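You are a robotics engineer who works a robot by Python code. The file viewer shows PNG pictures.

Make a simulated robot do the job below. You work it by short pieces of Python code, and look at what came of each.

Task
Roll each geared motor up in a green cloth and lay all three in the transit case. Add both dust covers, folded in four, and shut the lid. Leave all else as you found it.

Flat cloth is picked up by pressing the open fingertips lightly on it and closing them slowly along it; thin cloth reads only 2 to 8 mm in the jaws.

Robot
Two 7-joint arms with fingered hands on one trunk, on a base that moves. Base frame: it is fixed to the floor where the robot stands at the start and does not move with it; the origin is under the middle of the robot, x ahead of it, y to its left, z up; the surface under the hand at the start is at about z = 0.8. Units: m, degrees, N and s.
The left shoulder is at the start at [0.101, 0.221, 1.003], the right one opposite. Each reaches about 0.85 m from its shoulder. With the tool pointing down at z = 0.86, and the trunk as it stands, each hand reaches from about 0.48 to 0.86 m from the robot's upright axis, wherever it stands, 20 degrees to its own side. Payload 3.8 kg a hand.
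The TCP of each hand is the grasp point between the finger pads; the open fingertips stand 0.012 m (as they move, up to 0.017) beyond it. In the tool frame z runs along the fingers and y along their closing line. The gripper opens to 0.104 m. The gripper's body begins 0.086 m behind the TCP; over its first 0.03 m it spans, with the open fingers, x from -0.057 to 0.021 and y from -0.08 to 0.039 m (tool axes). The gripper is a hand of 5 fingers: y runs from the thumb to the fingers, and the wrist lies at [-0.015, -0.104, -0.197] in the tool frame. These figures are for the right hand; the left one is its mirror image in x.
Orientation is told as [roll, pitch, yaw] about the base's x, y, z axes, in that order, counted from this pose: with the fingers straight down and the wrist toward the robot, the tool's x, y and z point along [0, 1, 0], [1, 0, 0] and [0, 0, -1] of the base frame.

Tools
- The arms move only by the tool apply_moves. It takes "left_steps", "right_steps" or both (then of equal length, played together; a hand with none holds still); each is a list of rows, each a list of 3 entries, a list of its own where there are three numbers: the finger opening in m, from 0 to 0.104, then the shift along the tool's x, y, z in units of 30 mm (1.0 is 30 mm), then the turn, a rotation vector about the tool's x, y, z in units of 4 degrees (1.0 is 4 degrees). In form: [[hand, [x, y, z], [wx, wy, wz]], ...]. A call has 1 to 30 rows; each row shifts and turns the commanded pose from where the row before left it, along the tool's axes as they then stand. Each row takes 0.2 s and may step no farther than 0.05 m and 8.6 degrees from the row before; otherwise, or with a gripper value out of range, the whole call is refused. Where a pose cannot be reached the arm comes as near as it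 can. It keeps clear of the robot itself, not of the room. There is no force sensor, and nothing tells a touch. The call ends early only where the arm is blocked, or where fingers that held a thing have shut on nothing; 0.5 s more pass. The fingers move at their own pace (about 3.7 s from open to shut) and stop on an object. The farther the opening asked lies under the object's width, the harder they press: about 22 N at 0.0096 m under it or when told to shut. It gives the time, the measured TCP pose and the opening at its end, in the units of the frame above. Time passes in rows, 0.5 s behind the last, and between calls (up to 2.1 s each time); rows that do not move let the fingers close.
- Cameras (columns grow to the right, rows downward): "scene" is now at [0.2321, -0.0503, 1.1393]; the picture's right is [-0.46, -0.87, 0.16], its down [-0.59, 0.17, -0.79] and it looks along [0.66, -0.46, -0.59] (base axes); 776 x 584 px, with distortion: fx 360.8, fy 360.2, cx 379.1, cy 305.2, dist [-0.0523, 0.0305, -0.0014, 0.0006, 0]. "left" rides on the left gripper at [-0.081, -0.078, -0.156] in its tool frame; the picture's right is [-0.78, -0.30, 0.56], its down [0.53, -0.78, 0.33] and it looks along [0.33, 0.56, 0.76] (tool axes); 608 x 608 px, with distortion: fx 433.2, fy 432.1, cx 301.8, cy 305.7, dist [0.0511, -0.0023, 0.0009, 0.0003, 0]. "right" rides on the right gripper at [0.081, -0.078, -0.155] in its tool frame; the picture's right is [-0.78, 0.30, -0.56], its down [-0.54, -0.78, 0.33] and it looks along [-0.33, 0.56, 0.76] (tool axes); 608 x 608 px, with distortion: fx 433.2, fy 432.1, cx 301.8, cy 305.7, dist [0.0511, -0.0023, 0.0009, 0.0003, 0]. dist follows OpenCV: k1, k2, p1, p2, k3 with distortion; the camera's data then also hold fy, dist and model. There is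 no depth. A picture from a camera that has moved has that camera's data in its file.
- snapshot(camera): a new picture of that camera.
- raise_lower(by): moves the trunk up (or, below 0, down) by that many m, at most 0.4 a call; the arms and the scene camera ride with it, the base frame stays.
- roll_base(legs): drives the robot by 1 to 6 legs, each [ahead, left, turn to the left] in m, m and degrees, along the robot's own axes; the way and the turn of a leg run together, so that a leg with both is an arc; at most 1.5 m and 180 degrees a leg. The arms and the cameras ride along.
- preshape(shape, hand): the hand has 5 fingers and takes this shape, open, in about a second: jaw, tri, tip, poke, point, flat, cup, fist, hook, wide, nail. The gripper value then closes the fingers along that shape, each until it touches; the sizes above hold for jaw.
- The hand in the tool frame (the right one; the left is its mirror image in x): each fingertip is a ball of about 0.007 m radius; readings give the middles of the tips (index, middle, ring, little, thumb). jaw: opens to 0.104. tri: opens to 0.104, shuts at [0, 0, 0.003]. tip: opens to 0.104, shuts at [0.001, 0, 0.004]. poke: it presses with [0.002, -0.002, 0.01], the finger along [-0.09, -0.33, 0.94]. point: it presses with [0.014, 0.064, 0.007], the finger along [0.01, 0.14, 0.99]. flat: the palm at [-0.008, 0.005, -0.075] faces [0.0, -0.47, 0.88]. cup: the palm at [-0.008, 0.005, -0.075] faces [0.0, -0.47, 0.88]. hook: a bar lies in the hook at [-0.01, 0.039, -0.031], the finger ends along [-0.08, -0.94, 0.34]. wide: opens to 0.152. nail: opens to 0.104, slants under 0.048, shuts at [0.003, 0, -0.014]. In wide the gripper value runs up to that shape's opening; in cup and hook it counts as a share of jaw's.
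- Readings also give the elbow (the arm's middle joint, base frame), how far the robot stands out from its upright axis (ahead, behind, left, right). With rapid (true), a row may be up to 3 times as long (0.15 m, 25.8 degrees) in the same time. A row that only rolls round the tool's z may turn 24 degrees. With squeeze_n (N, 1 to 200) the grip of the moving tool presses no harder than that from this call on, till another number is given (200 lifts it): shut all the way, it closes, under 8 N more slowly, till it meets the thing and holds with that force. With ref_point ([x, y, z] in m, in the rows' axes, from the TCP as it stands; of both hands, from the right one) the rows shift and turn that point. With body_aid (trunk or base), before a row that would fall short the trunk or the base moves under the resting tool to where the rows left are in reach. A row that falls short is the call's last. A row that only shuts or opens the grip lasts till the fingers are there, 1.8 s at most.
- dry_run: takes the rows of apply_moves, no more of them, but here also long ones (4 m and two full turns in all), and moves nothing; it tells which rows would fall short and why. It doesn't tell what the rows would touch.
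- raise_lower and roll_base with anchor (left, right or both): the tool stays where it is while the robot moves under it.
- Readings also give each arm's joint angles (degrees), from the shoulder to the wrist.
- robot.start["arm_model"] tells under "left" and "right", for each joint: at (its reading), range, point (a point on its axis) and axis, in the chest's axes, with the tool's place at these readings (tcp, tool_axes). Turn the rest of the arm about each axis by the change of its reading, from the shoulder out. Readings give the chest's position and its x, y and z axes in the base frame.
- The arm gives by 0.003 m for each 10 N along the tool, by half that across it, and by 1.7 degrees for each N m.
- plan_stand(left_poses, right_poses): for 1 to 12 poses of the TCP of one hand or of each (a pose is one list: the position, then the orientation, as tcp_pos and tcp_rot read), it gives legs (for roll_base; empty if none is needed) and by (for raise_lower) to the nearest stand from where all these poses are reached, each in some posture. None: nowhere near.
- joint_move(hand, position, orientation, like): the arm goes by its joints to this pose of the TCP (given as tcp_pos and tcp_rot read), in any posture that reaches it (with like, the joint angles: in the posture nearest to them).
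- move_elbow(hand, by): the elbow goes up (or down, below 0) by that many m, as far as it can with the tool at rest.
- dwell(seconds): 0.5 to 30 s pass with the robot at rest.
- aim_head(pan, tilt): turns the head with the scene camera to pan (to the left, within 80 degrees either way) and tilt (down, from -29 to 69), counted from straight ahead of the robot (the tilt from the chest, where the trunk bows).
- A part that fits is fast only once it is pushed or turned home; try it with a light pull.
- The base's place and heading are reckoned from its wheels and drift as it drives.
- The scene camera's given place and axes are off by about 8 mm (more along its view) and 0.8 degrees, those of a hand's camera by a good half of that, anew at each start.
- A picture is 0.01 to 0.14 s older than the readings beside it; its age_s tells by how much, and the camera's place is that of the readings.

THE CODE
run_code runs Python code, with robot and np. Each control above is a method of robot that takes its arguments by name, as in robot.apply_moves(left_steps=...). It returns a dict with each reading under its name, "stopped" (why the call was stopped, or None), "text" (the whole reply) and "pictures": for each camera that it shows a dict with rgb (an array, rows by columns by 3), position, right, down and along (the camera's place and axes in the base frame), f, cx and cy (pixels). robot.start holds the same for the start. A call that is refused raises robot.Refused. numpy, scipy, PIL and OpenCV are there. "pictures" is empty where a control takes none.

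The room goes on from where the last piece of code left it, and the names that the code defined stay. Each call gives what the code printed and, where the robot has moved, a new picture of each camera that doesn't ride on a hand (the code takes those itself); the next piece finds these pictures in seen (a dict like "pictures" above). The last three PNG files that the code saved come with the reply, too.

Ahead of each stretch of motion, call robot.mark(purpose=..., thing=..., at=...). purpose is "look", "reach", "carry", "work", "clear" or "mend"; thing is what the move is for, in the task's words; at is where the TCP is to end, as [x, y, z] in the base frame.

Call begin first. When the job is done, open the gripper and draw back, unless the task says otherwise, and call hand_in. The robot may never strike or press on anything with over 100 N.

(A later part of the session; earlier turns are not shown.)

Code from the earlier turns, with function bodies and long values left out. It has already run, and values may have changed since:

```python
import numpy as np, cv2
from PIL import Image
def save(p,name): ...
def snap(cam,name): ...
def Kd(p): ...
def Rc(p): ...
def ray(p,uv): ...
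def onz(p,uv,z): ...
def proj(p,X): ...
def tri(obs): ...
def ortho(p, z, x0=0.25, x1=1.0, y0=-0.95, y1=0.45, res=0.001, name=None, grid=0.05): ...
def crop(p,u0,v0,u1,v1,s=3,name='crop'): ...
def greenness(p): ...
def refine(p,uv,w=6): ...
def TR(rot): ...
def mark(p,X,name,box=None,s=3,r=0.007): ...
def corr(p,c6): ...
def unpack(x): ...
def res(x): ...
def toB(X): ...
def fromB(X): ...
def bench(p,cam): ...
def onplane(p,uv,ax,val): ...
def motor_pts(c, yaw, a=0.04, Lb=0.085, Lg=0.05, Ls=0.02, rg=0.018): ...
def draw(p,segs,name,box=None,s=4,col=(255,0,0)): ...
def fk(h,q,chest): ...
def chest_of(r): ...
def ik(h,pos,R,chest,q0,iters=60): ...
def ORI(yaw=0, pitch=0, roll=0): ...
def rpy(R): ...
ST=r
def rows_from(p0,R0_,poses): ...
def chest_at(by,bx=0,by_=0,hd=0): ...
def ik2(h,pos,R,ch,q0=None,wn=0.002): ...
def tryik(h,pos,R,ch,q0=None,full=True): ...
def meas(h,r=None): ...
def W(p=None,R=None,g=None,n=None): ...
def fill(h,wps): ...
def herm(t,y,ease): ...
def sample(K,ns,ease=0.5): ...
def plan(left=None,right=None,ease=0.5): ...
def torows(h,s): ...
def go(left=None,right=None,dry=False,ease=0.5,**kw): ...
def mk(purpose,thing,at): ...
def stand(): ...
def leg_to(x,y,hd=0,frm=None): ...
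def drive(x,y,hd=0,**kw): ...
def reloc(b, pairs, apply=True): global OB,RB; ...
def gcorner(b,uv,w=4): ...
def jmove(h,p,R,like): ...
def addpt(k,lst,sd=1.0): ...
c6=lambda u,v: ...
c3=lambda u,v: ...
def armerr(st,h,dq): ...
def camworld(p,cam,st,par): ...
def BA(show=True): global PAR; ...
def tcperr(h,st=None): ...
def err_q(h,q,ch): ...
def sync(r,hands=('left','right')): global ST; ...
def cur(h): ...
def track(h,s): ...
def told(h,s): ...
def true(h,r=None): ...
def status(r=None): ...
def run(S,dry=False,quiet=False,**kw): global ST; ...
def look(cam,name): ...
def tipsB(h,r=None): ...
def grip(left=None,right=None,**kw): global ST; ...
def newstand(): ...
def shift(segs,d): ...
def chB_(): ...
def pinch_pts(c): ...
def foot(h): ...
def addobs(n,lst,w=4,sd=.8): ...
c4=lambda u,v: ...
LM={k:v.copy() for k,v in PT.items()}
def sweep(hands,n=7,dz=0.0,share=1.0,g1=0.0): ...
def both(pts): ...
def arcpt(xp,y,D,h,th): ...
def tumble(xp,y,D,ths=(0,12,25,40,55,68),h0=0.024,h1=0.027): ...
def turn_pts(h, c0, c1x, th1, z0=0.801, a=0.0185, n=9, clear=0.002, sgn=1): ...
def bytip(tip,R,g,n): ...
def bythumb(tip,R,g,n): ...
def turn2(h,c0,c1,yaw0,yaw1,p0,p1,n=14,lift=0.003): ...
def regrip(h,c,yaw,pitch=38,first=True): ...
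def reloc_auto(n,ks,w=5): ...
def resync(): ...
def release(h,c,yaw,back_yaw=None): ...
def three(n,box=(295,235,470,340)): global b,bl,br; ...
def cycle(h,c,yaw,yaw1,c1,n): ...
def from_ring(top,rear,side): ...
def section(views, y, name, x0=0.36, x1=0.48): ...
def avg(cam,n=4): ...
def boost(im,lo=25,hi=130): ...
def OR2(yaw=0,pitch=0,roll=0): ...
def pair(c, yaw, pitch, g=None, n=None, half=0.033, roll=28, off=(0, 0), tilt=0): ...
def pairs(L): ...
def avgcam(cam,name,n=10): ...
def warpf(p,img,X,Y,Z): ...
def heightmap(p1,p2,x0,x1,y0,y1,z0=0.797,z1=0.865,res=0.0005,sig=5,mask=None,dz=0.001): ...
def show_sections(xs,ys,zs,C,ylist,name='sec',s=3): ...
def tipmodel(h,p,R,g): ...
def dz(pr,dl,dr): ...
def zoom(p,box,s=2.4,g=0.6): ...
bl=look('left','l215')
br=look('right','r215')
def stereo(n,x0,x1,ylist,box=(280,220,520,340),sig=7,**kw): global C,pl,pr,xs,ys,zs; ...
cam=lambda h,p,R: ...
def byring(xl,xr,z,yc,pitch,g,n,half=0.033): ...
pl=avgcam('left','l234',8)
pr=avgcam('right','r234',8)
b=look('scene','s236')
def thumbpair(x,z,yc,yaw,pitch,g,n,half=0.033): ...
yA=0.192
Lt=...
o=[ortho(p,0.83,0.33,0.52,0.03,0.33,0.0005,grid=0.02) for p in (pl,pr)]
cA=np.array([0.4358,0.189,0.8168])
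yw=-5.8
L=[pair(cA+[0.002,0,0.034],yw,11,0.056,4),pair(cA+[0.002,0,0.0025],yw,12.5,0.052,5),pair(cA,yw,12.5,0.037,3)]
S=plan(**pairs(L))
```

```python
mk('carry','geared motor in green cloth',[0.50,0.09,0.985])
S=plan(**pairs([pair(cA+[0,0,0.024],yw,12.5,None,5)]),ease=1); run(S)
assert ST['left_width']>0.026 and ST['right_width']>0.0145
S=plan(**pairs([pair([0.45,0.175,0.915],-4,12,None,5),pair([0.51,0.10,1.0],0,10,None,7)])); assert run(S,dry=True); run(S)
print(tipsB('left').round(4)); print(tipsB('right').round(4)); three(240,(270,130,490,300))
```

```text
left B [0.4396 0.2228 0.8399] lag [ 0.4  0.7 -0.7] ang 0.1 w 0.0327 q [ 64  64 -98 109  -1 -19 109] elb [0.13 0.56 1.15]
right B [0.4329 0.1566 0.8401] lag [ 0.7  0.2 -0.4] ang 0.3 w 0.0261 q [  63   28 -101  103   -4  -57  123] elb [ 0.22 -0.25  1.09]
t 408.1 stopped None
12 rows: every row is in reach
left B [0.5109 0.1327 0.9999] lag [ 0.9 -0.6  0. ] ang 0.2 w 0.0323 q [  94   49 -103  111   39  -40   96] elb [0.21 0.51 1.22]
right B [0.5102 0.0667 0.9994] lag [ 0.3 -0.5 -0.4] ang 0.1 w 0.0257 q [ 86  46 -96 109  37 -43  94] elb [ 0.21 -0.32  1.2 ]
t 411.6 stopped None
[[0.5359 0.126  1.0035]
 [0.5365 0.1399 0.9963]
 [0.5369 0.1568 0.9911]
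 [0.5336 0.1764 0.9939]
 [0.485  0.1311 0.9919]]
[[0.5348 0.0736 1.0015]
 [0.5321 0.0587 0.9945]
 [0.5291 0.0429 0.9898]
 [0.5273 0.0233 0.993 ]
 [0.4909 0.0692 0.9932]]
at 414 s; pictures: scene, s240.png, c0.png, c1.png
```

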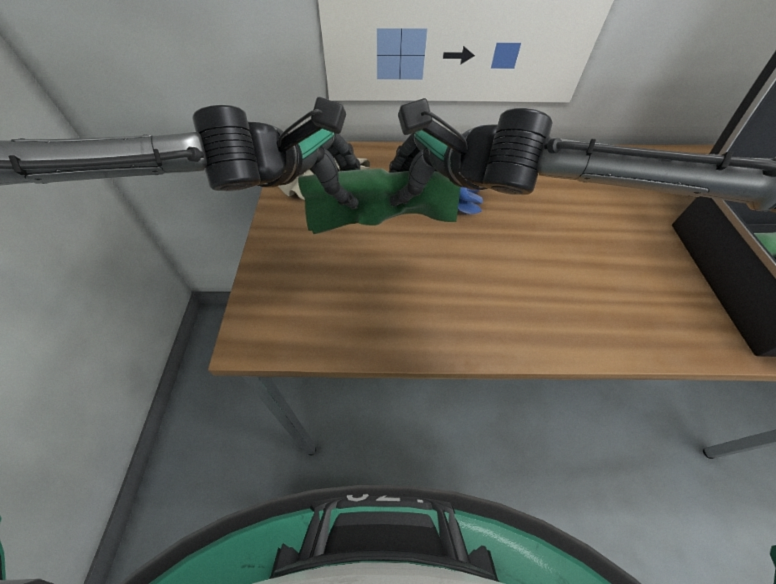

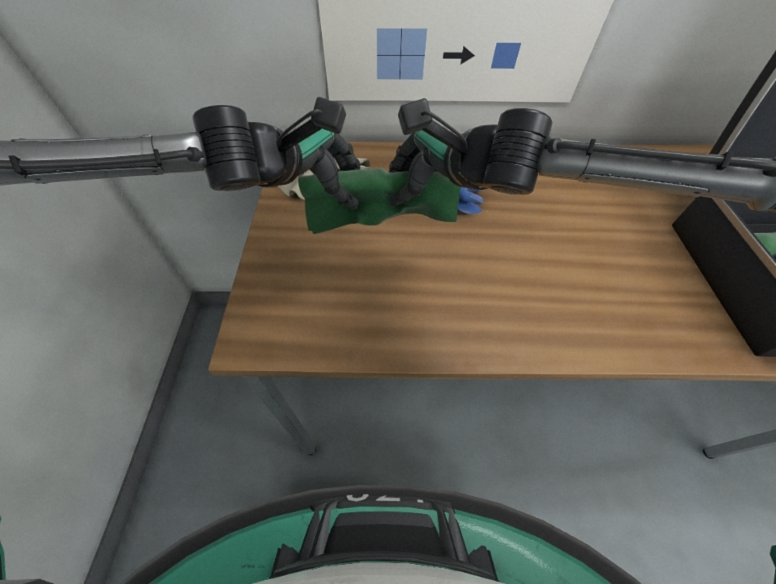

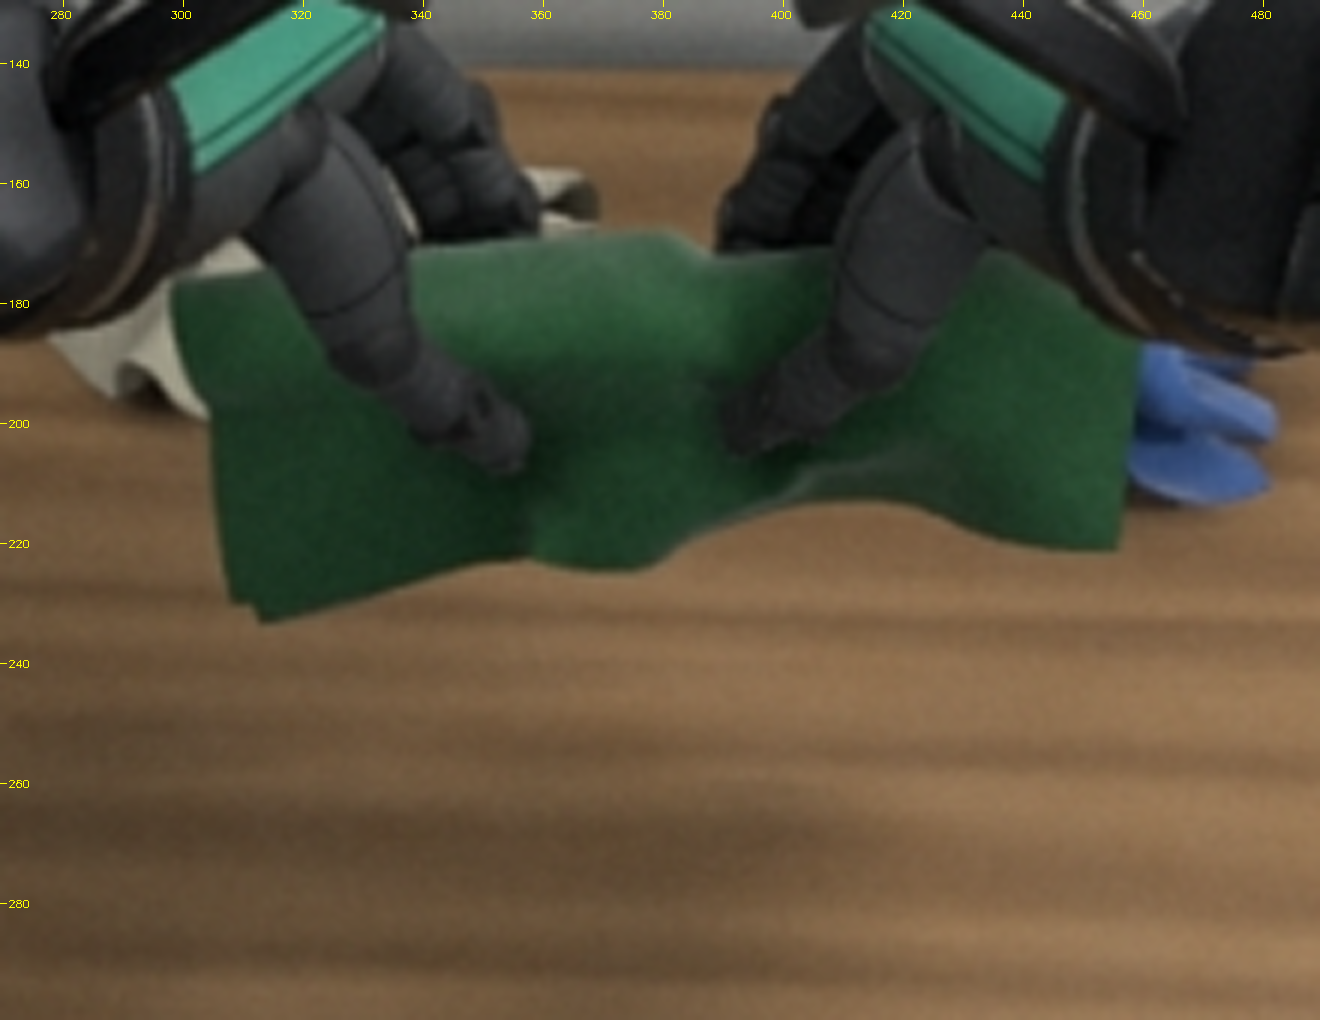

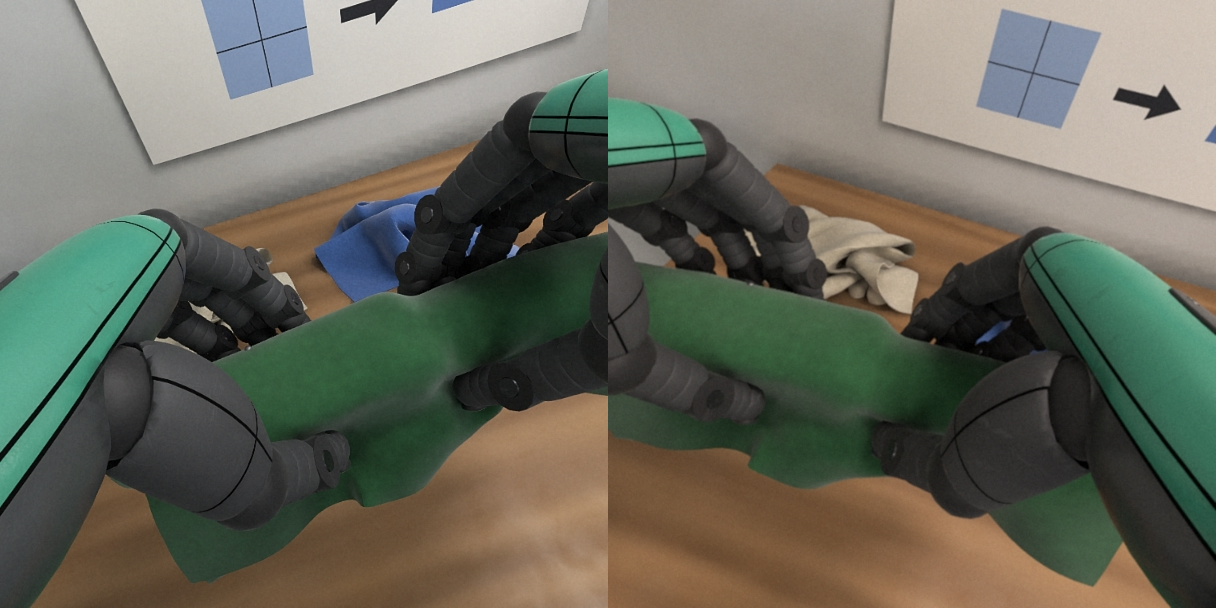

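```python
pl=avgcam('left','l241',8); pr=avgcam('right','r241',8); pb=avgcam('scene','s241',8)
Image.fromarray(zoom(pl,(100,360,540,608),3,0.55)).save('c0.png')
Image.fromarray(zoom(pr,(0,360,540,608),2.5,0.55)).save('c1.png')
Image.fromarray(zoom(pb,(285,155,475,245),7,0.55)).save('c2.png')
print(tri([(b,np.array([313,233.])),(bl,np.array([211,581.]))]),tri([(b,np.array([308,229.5])),(bl,np.array([193,583.]))]),tri([(b,np.array([455.5,221])),(br,np.array([486,586.]))]))
```

```text
(array([0.4751, 0.1976, 0.9392]), [array([-0.3, -0.1]), array([ 1.2, -0.3])]) (array([0.4748, 0.2036, 0.9469]), [array([0.1, 0. ]), array([-0.4,  0.1])]) (array([ 0.4716, -0.0239,  0.9697]), [array([ 0.4, -0.2]), array([-1.7,  0. ])])
at 427 s; pictures: c0.png, c1.png, c2.png
```

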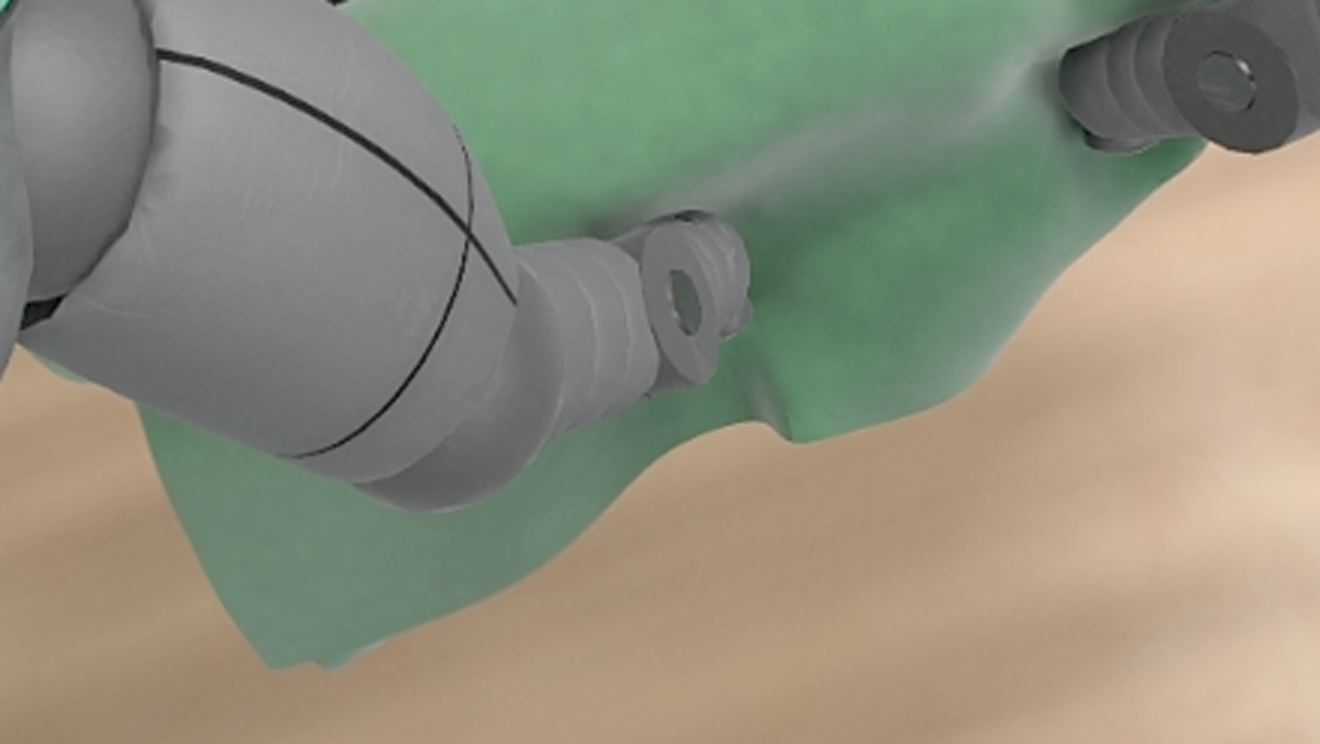

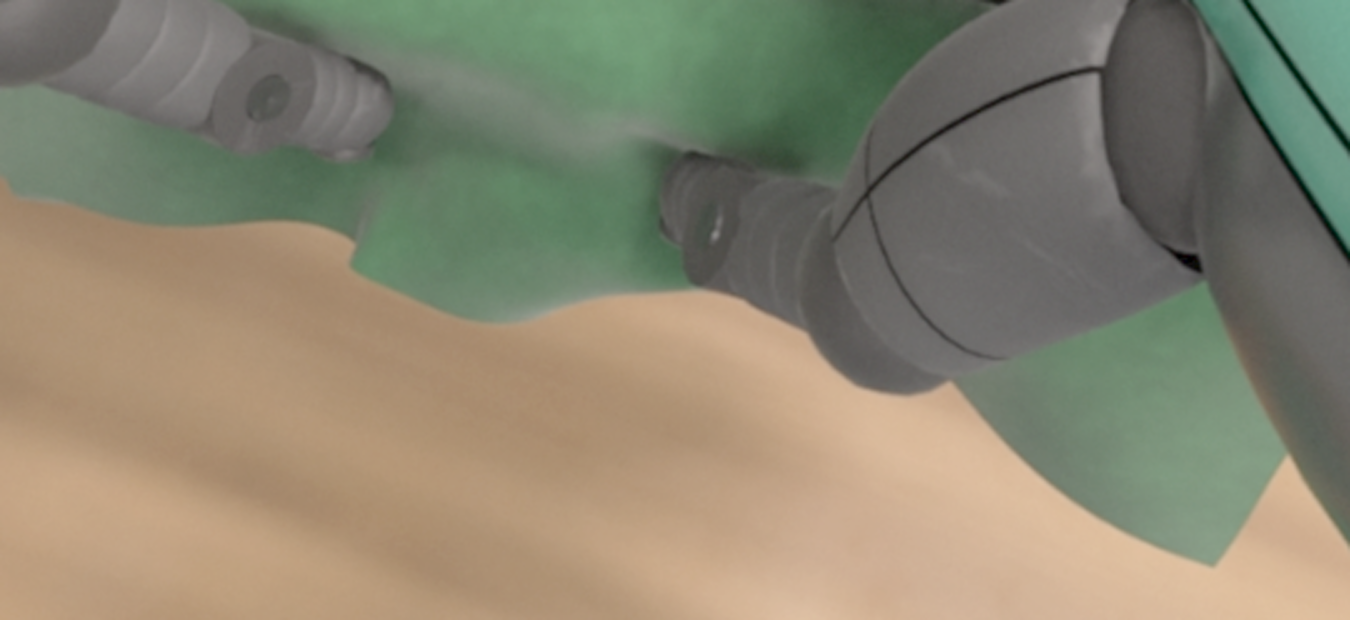

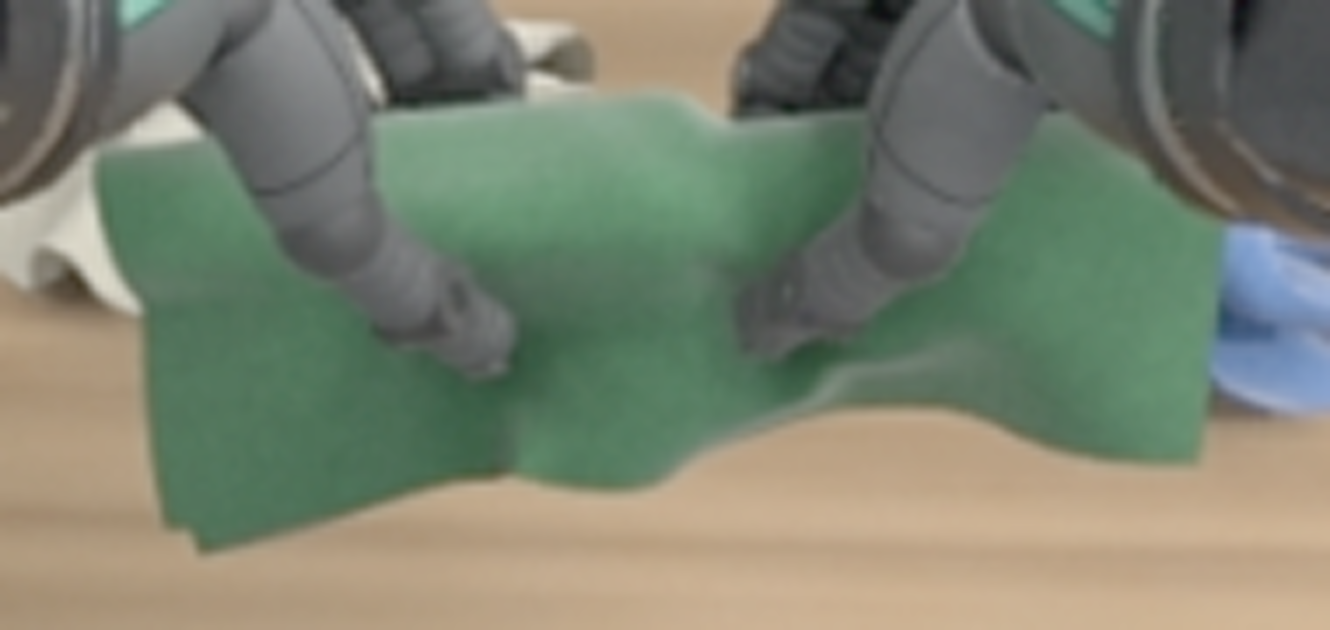

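```python
mk('carry','geared motor in green cloth',[0.475,-0.714,0.828])
r=drive(-0.035,-0.575,0); status(); print(tipsB('left').round(4)); print(tipsB('right').round(4))
b=look('scene','s242'); print(proj(b,LM['Knl']),proj(b,LM['Knr']),proj(b,LM['pbr']),proj(b,LM['pbl'])); three(242,(280,130,560,330))
```

```text
stand (array([-0.02598026, -0.57506955]), np.float64(0.18415740708266526)) None 449.9
left B [ 0.5219 -0.5238  0.9994] lag [0. 0. 0.] ang 0.0 w 0.0323 q [  94   49 -103  111   38  -40   97] elb [ 0.21 -0.15  1.22]
right B [ 0.5221 -0.5901  0.9991] lag [0. 0. 0.] ang 0.0 w 0.0238 q [ 86  46 -96 109  37 -42  94] elb [ 0.23 -0.98  1.2 ]
t 449.9 stopped None
[[ 0.547  -0.5302  1.003 ]
 [ 0.5475 -0.5164  0.9958]
 [ 0.5469 -0.4992  0.9905]
 [ 0.5442 -0.4798  0.9934]
 [ 0.4961 -0.5256  0.9914]]
[[ 0.5467 -0.5818  1.0019]
 [ 0.544  -0.598   0.9938]
 [ 0.5403 -0.6144  0.9905]
 [ 0.5391 -0.6333  0.9923]
 [ 0.5028 -0.5879  0.9929]]
[366.13837995 360.36744833] [650.0650506  362.63672677] [302.53037054 102.22129542] [ 65.51057259 102.43485033]
at 453 s; pictures: scene, s242.png, c0.png, c1.png
```

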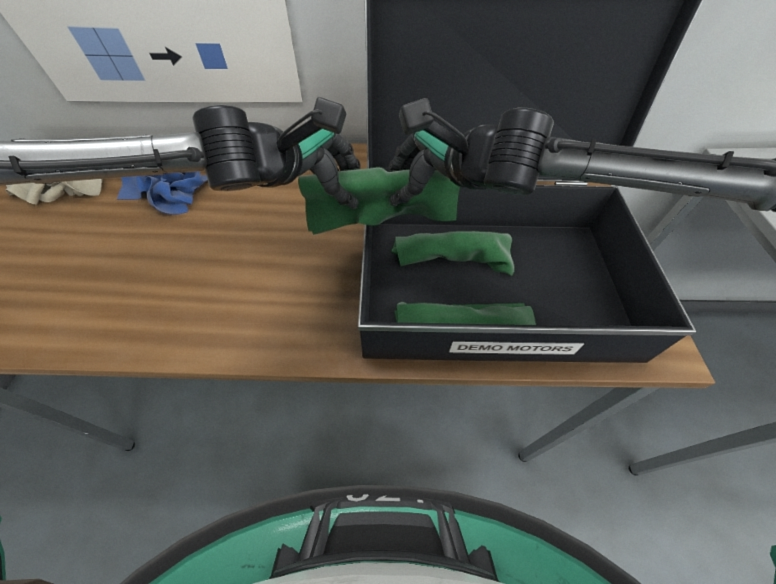

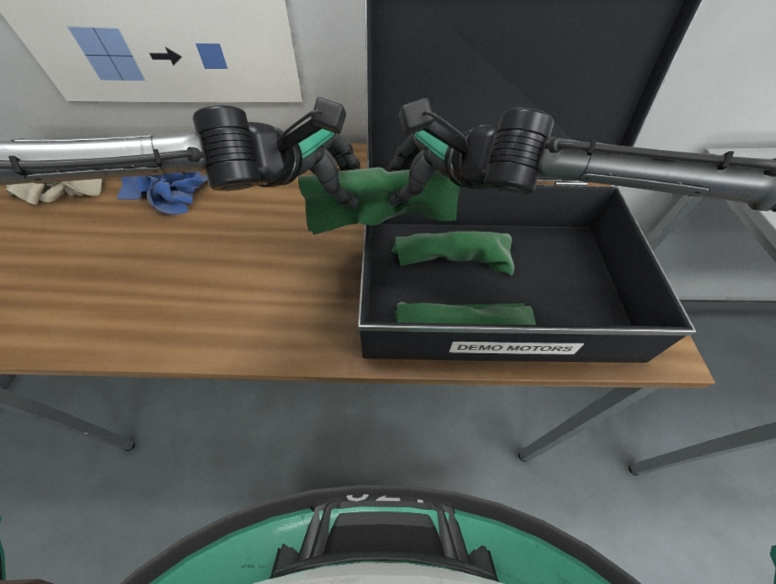

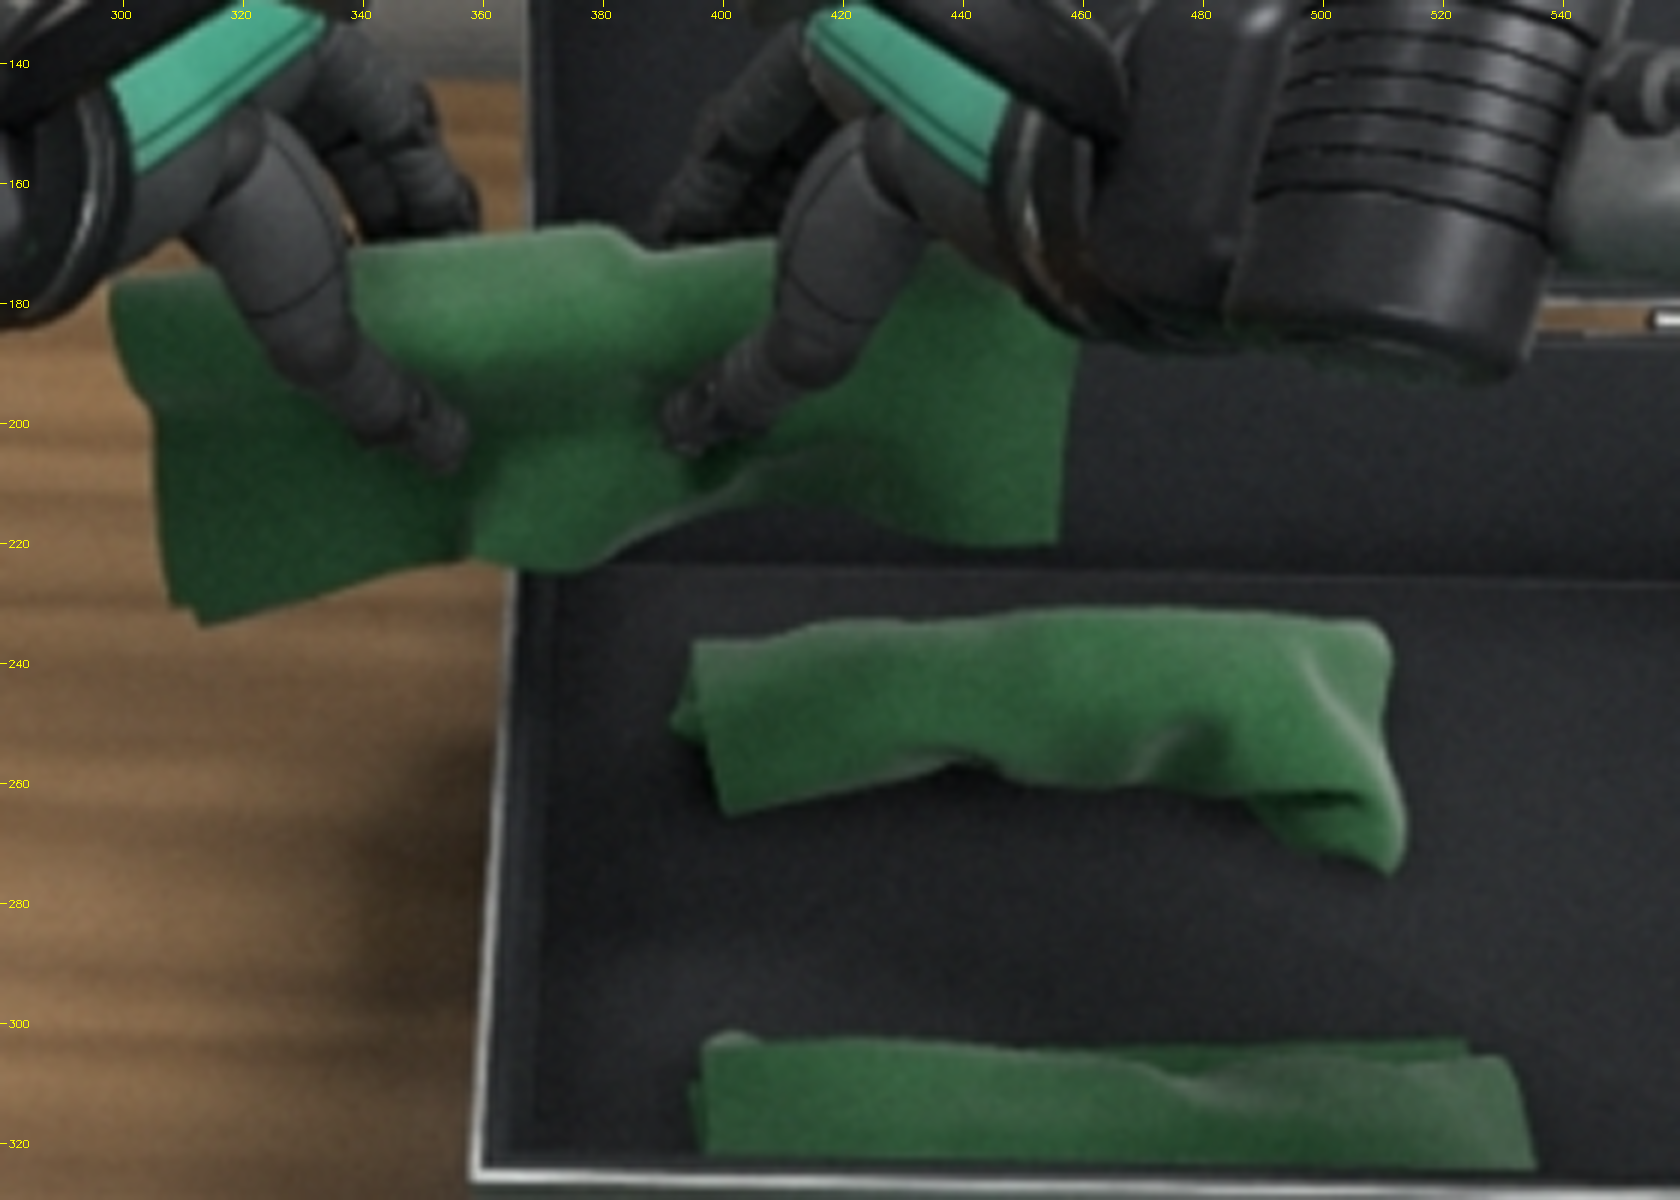

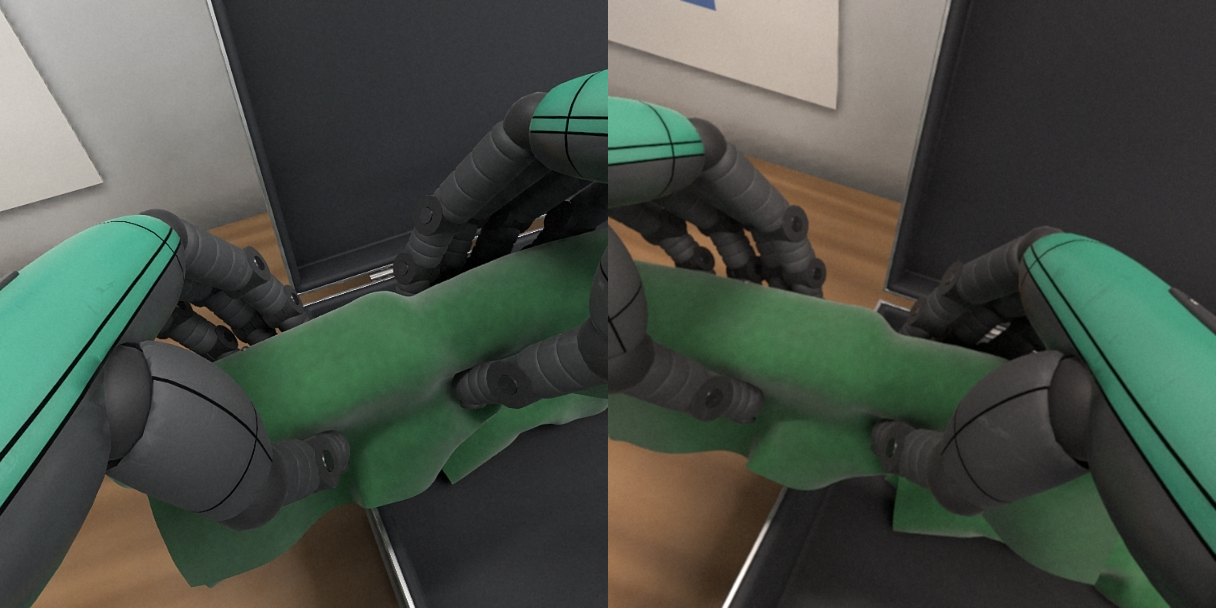

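```python
reloc_auto('s242',['Knl','Knr','pbl','pbr'],w=5); print(stand())
YC3=-0.715
Lp=[pair([0.515,-0.66,0.998],0,9,None,4),pair([0.508,YC3,0.955],0,8,None,4),pair([0.506,YC3,0.877],0,8,None,4),pair([0.501,YC3,0.855],0,8,None,2),pair([0.484,YC3,0.841],0,8,None,3),dz(pair([0.465,YC3,0.8295],0,8,None,3),0,-0.002)]
S=plan(**pairs(Lp)); assert run(S,dry=True); run(S)
print(tipsB('left').round(4)); print(tipsB('right').round(4)); three(243,(360,220,580,360))
```

```text
['Knl', 'Knr', 'pbl', 'pbr']
reloc mm [-4.4 -7.2] deg 0.3 res [ 1.2  0.4 -1.4  0.2 -0.3 -0.3  0.3 -0.5]
(array([-0.03040297, -0.5827801 ]), np.float64(0.4876905750756846))
20 rows: every row is in reach
left B [ 0.465  -0.6832  0.8305] lag [-0.1 -1.8  1.4] ang 0.3 w 0.032 q [  71   20 -105   92    9  -46  119] elb [ 0.25 -0.28  1.11]
right B [ 0.4653 -0.7503  0.8278] lag [ 0.2 -2.4  0.4] ang 0.5 w 0.0238 q [ 56  65 -89 104  15 -18  95] elb [ 0.12 -1.05  1.14]
t 459.0 stopped None
[[ 0.4901 -0.69    0.8333]
 [ 0.4903 -0.6753  0.8249]
 [ 0.4896 -0.6604  0.8208]
 [ 0.4863 -0.6392  0.8246]
 [ 0.4386 -0.6848  0.8239]]
[[ 0.4904 -0.7418  0.8303]
 [ 0.4869 -0.7583  0.8216]
 [ 0.4838 -0.7742  0.818 ]
 [ 0.4817 -0.7936  0.8201]
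 [ 0.4473 -0.7477  0.8227]]
at 460 s; pictures: scene, s243.png, c0.png, c1.png
```

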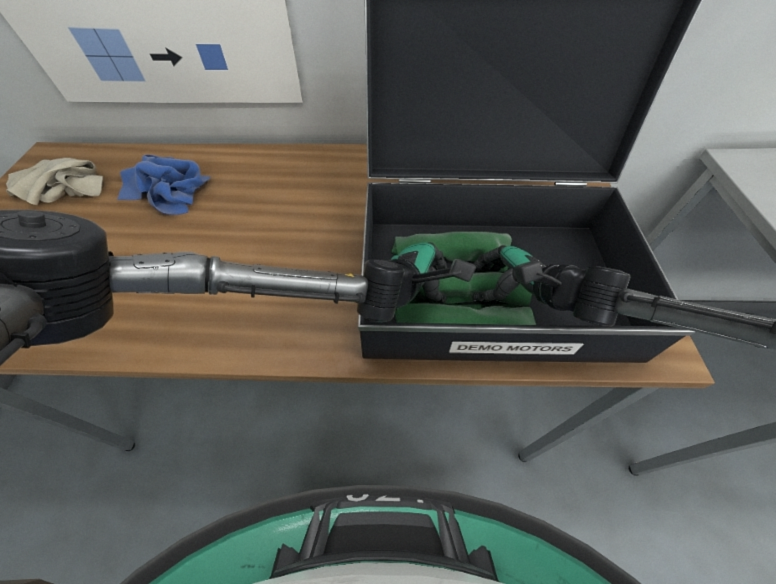

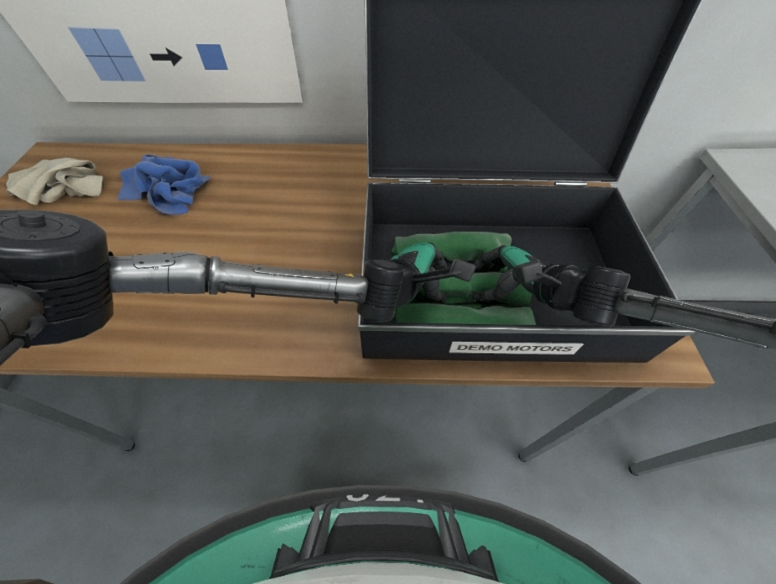

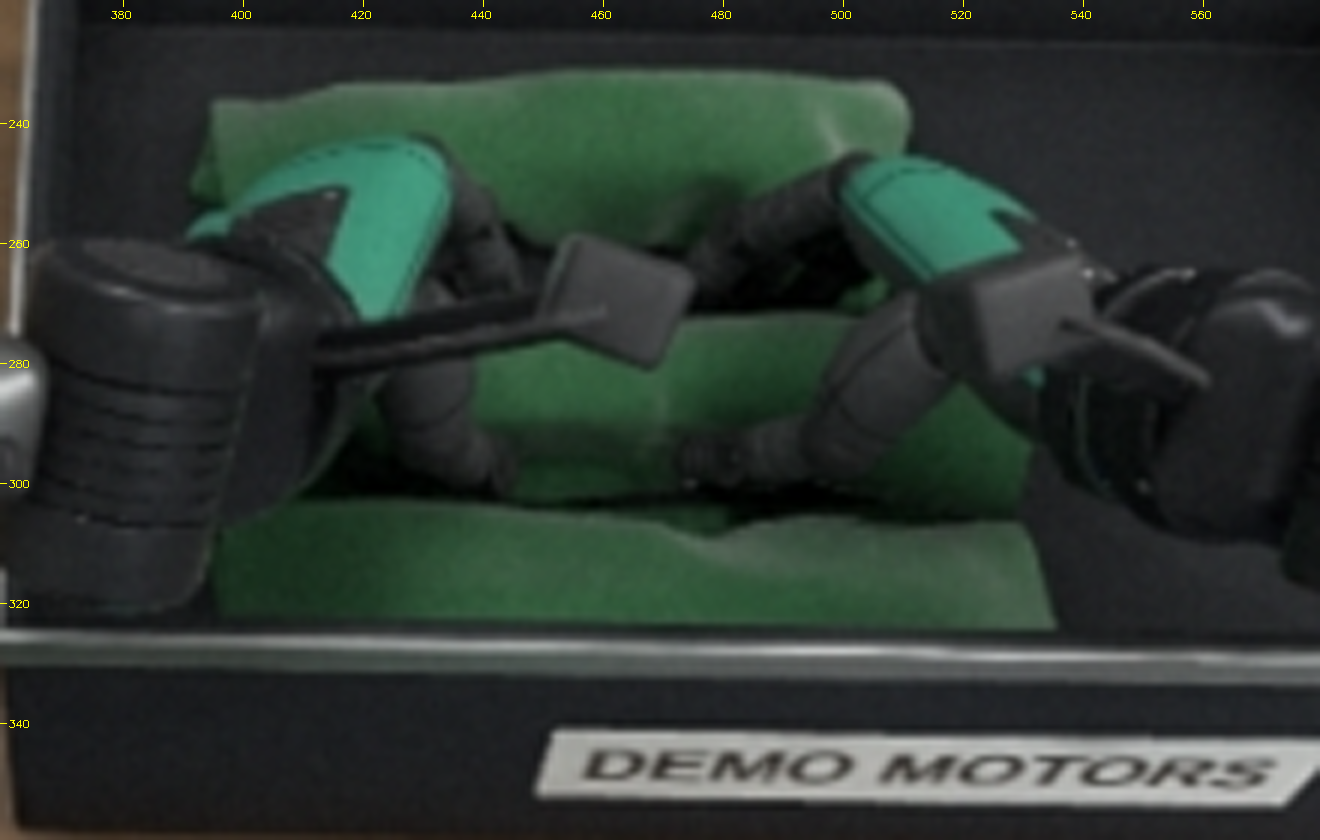

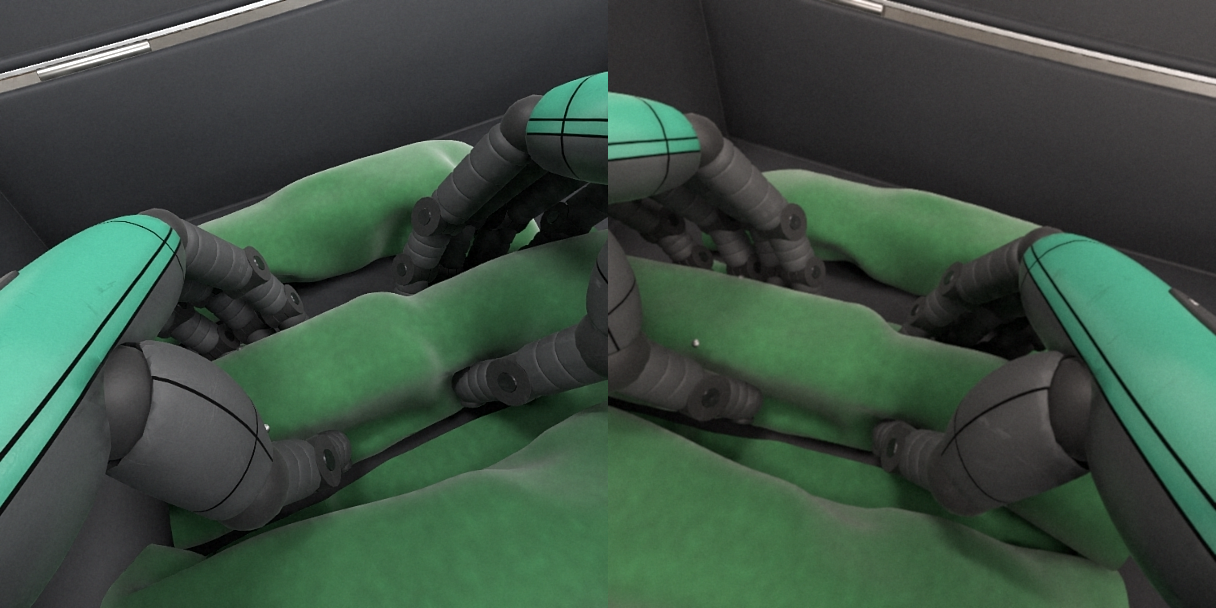

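```python
resync()
mk('clear','geared motor in green cloth',[0.47,YC3,0.96])
Lr=[dz(pair([0.466,YC3-0.001,0.8285],0,8,(0.036,0.03),2),0,-0.002),dz(pair([0.467,YC3-0.001,0.828],0,7,(0.05,0.048),3),0,-0.001),pair([0.468,YC3-0.001,0.834],0,6,0.056,2),pair([0.468,YC3-0.001,0.872],0,4,0.056,4),pair([0.46,YC3+0.01,0.965],0,-4,0.05,5,half=0.05)]
S=plan(**pairs(Lr)); assert run(S,dry=True); run(S); three(244,(360,200,580,340))
```

```text
16 rows: every row is in reach
left B [ 0.4607 -0.6543  0.9635] lag [ 0.6  0.1 -1.3] ang 0.3 w 0.0508 q [  89   29 -100  105   49  -52  102] elb [ 0.26 -0.24  1.2 ]
right B [ 0.4587 -0.754   0.9645] lag [-1.3  0.9 -0.5] ang 0.5 w 0.0502 q [ 88  72 -99 116  68 -36  64] elb [ 0.12 -1.07  1.21]
t 463.4 stopped None
at 463 s; pictures: scene, s244.png, c0.png, c1.png
```

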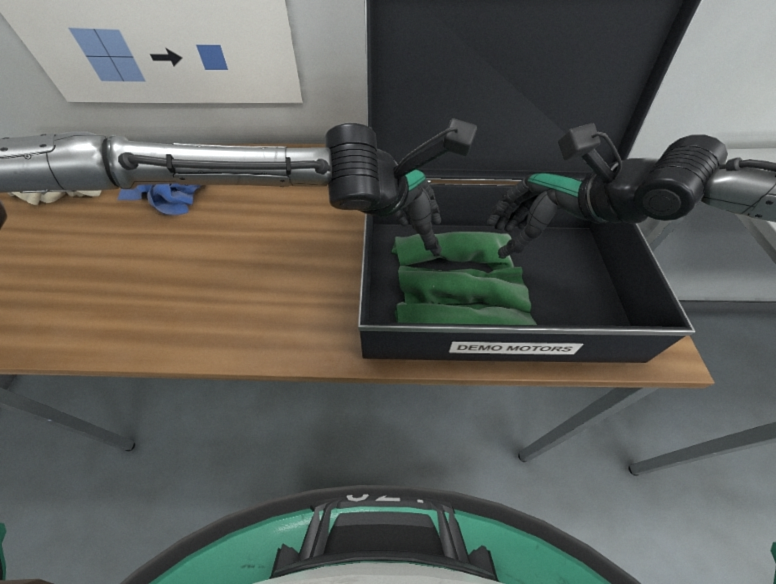

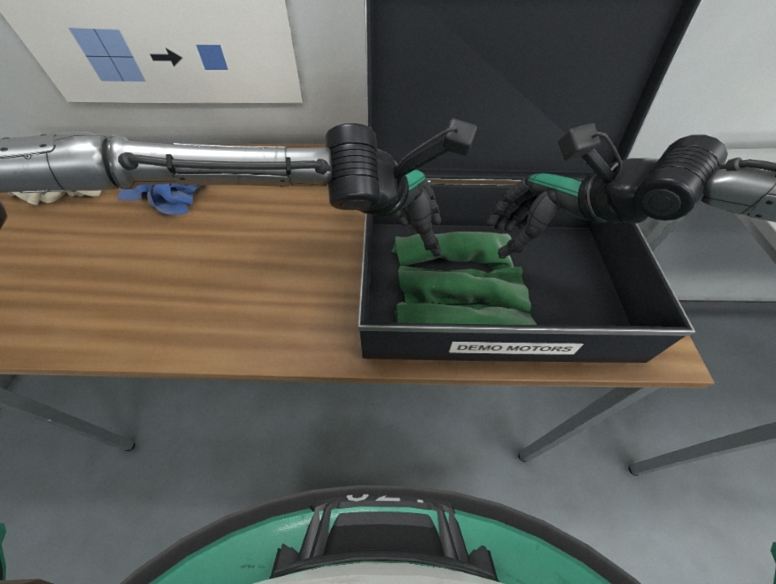

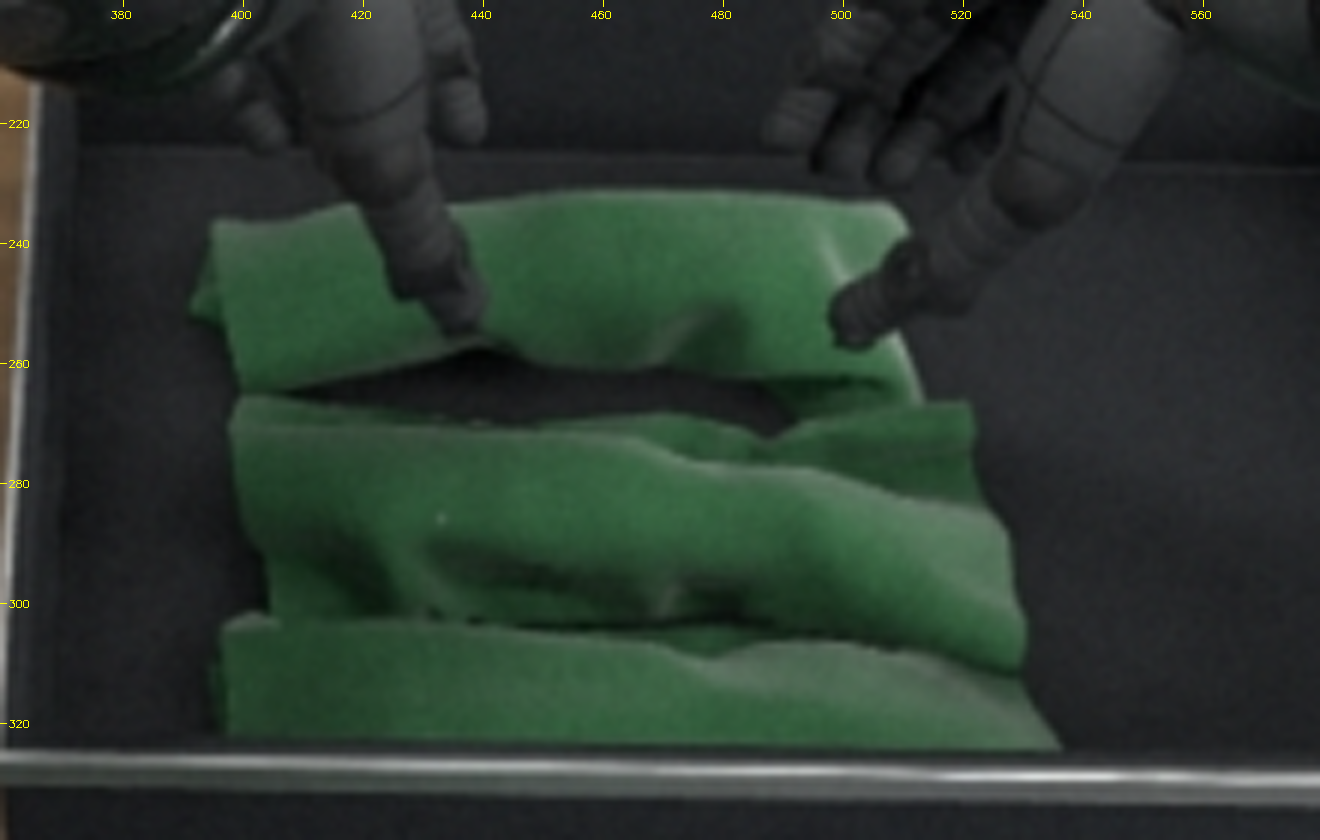

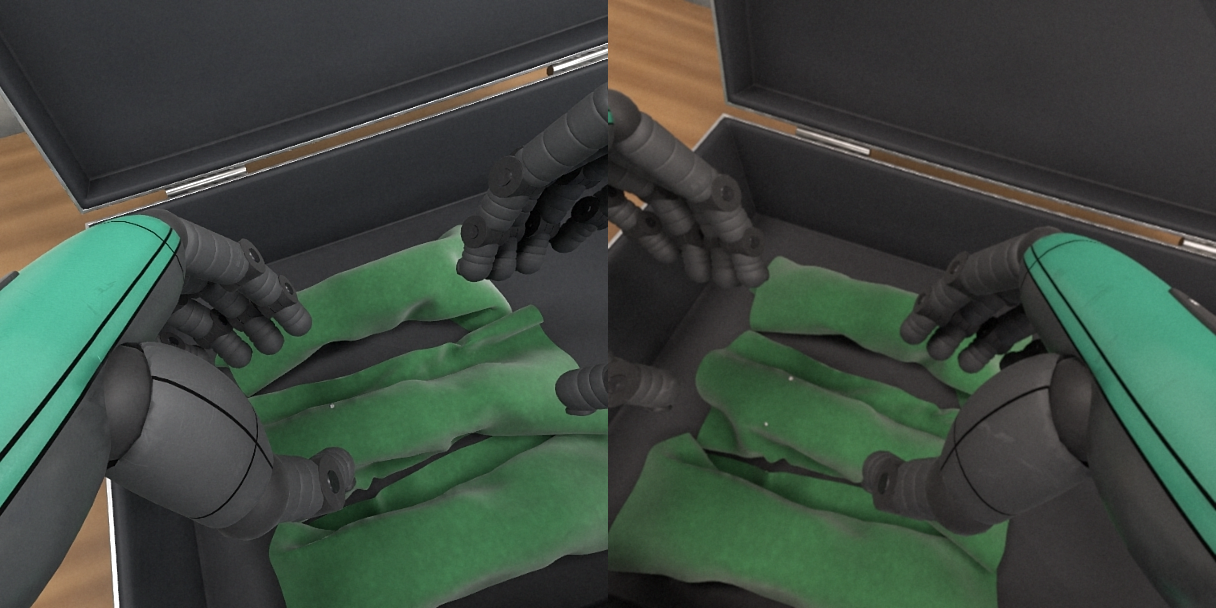

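```python
pl=avgcam('left','l245',10); pr=avgcam('right','r245',10)
Image.fromarray(zoom(pl,(240,270,608,540),3.6,0.8)).save('c0.png')
Image.fromarray(zoom(pr,(60,300,410,560),3.8,0.7)).save('c1.png')
xs,ys,zs,C=heightmap(pl,pr,0.40,0.56,-0.85,-0.58,z0=0.80,z1=0.87,sig=5)
show_sections(xs,ys,zs,C,[-0.645,-0.66,-0.675,-0.69,-0.705,-0.72,-0.735,-0.75,-0.765])
```

```text
at 463 s; pictures: c0.png, c1.png, sec.png
```

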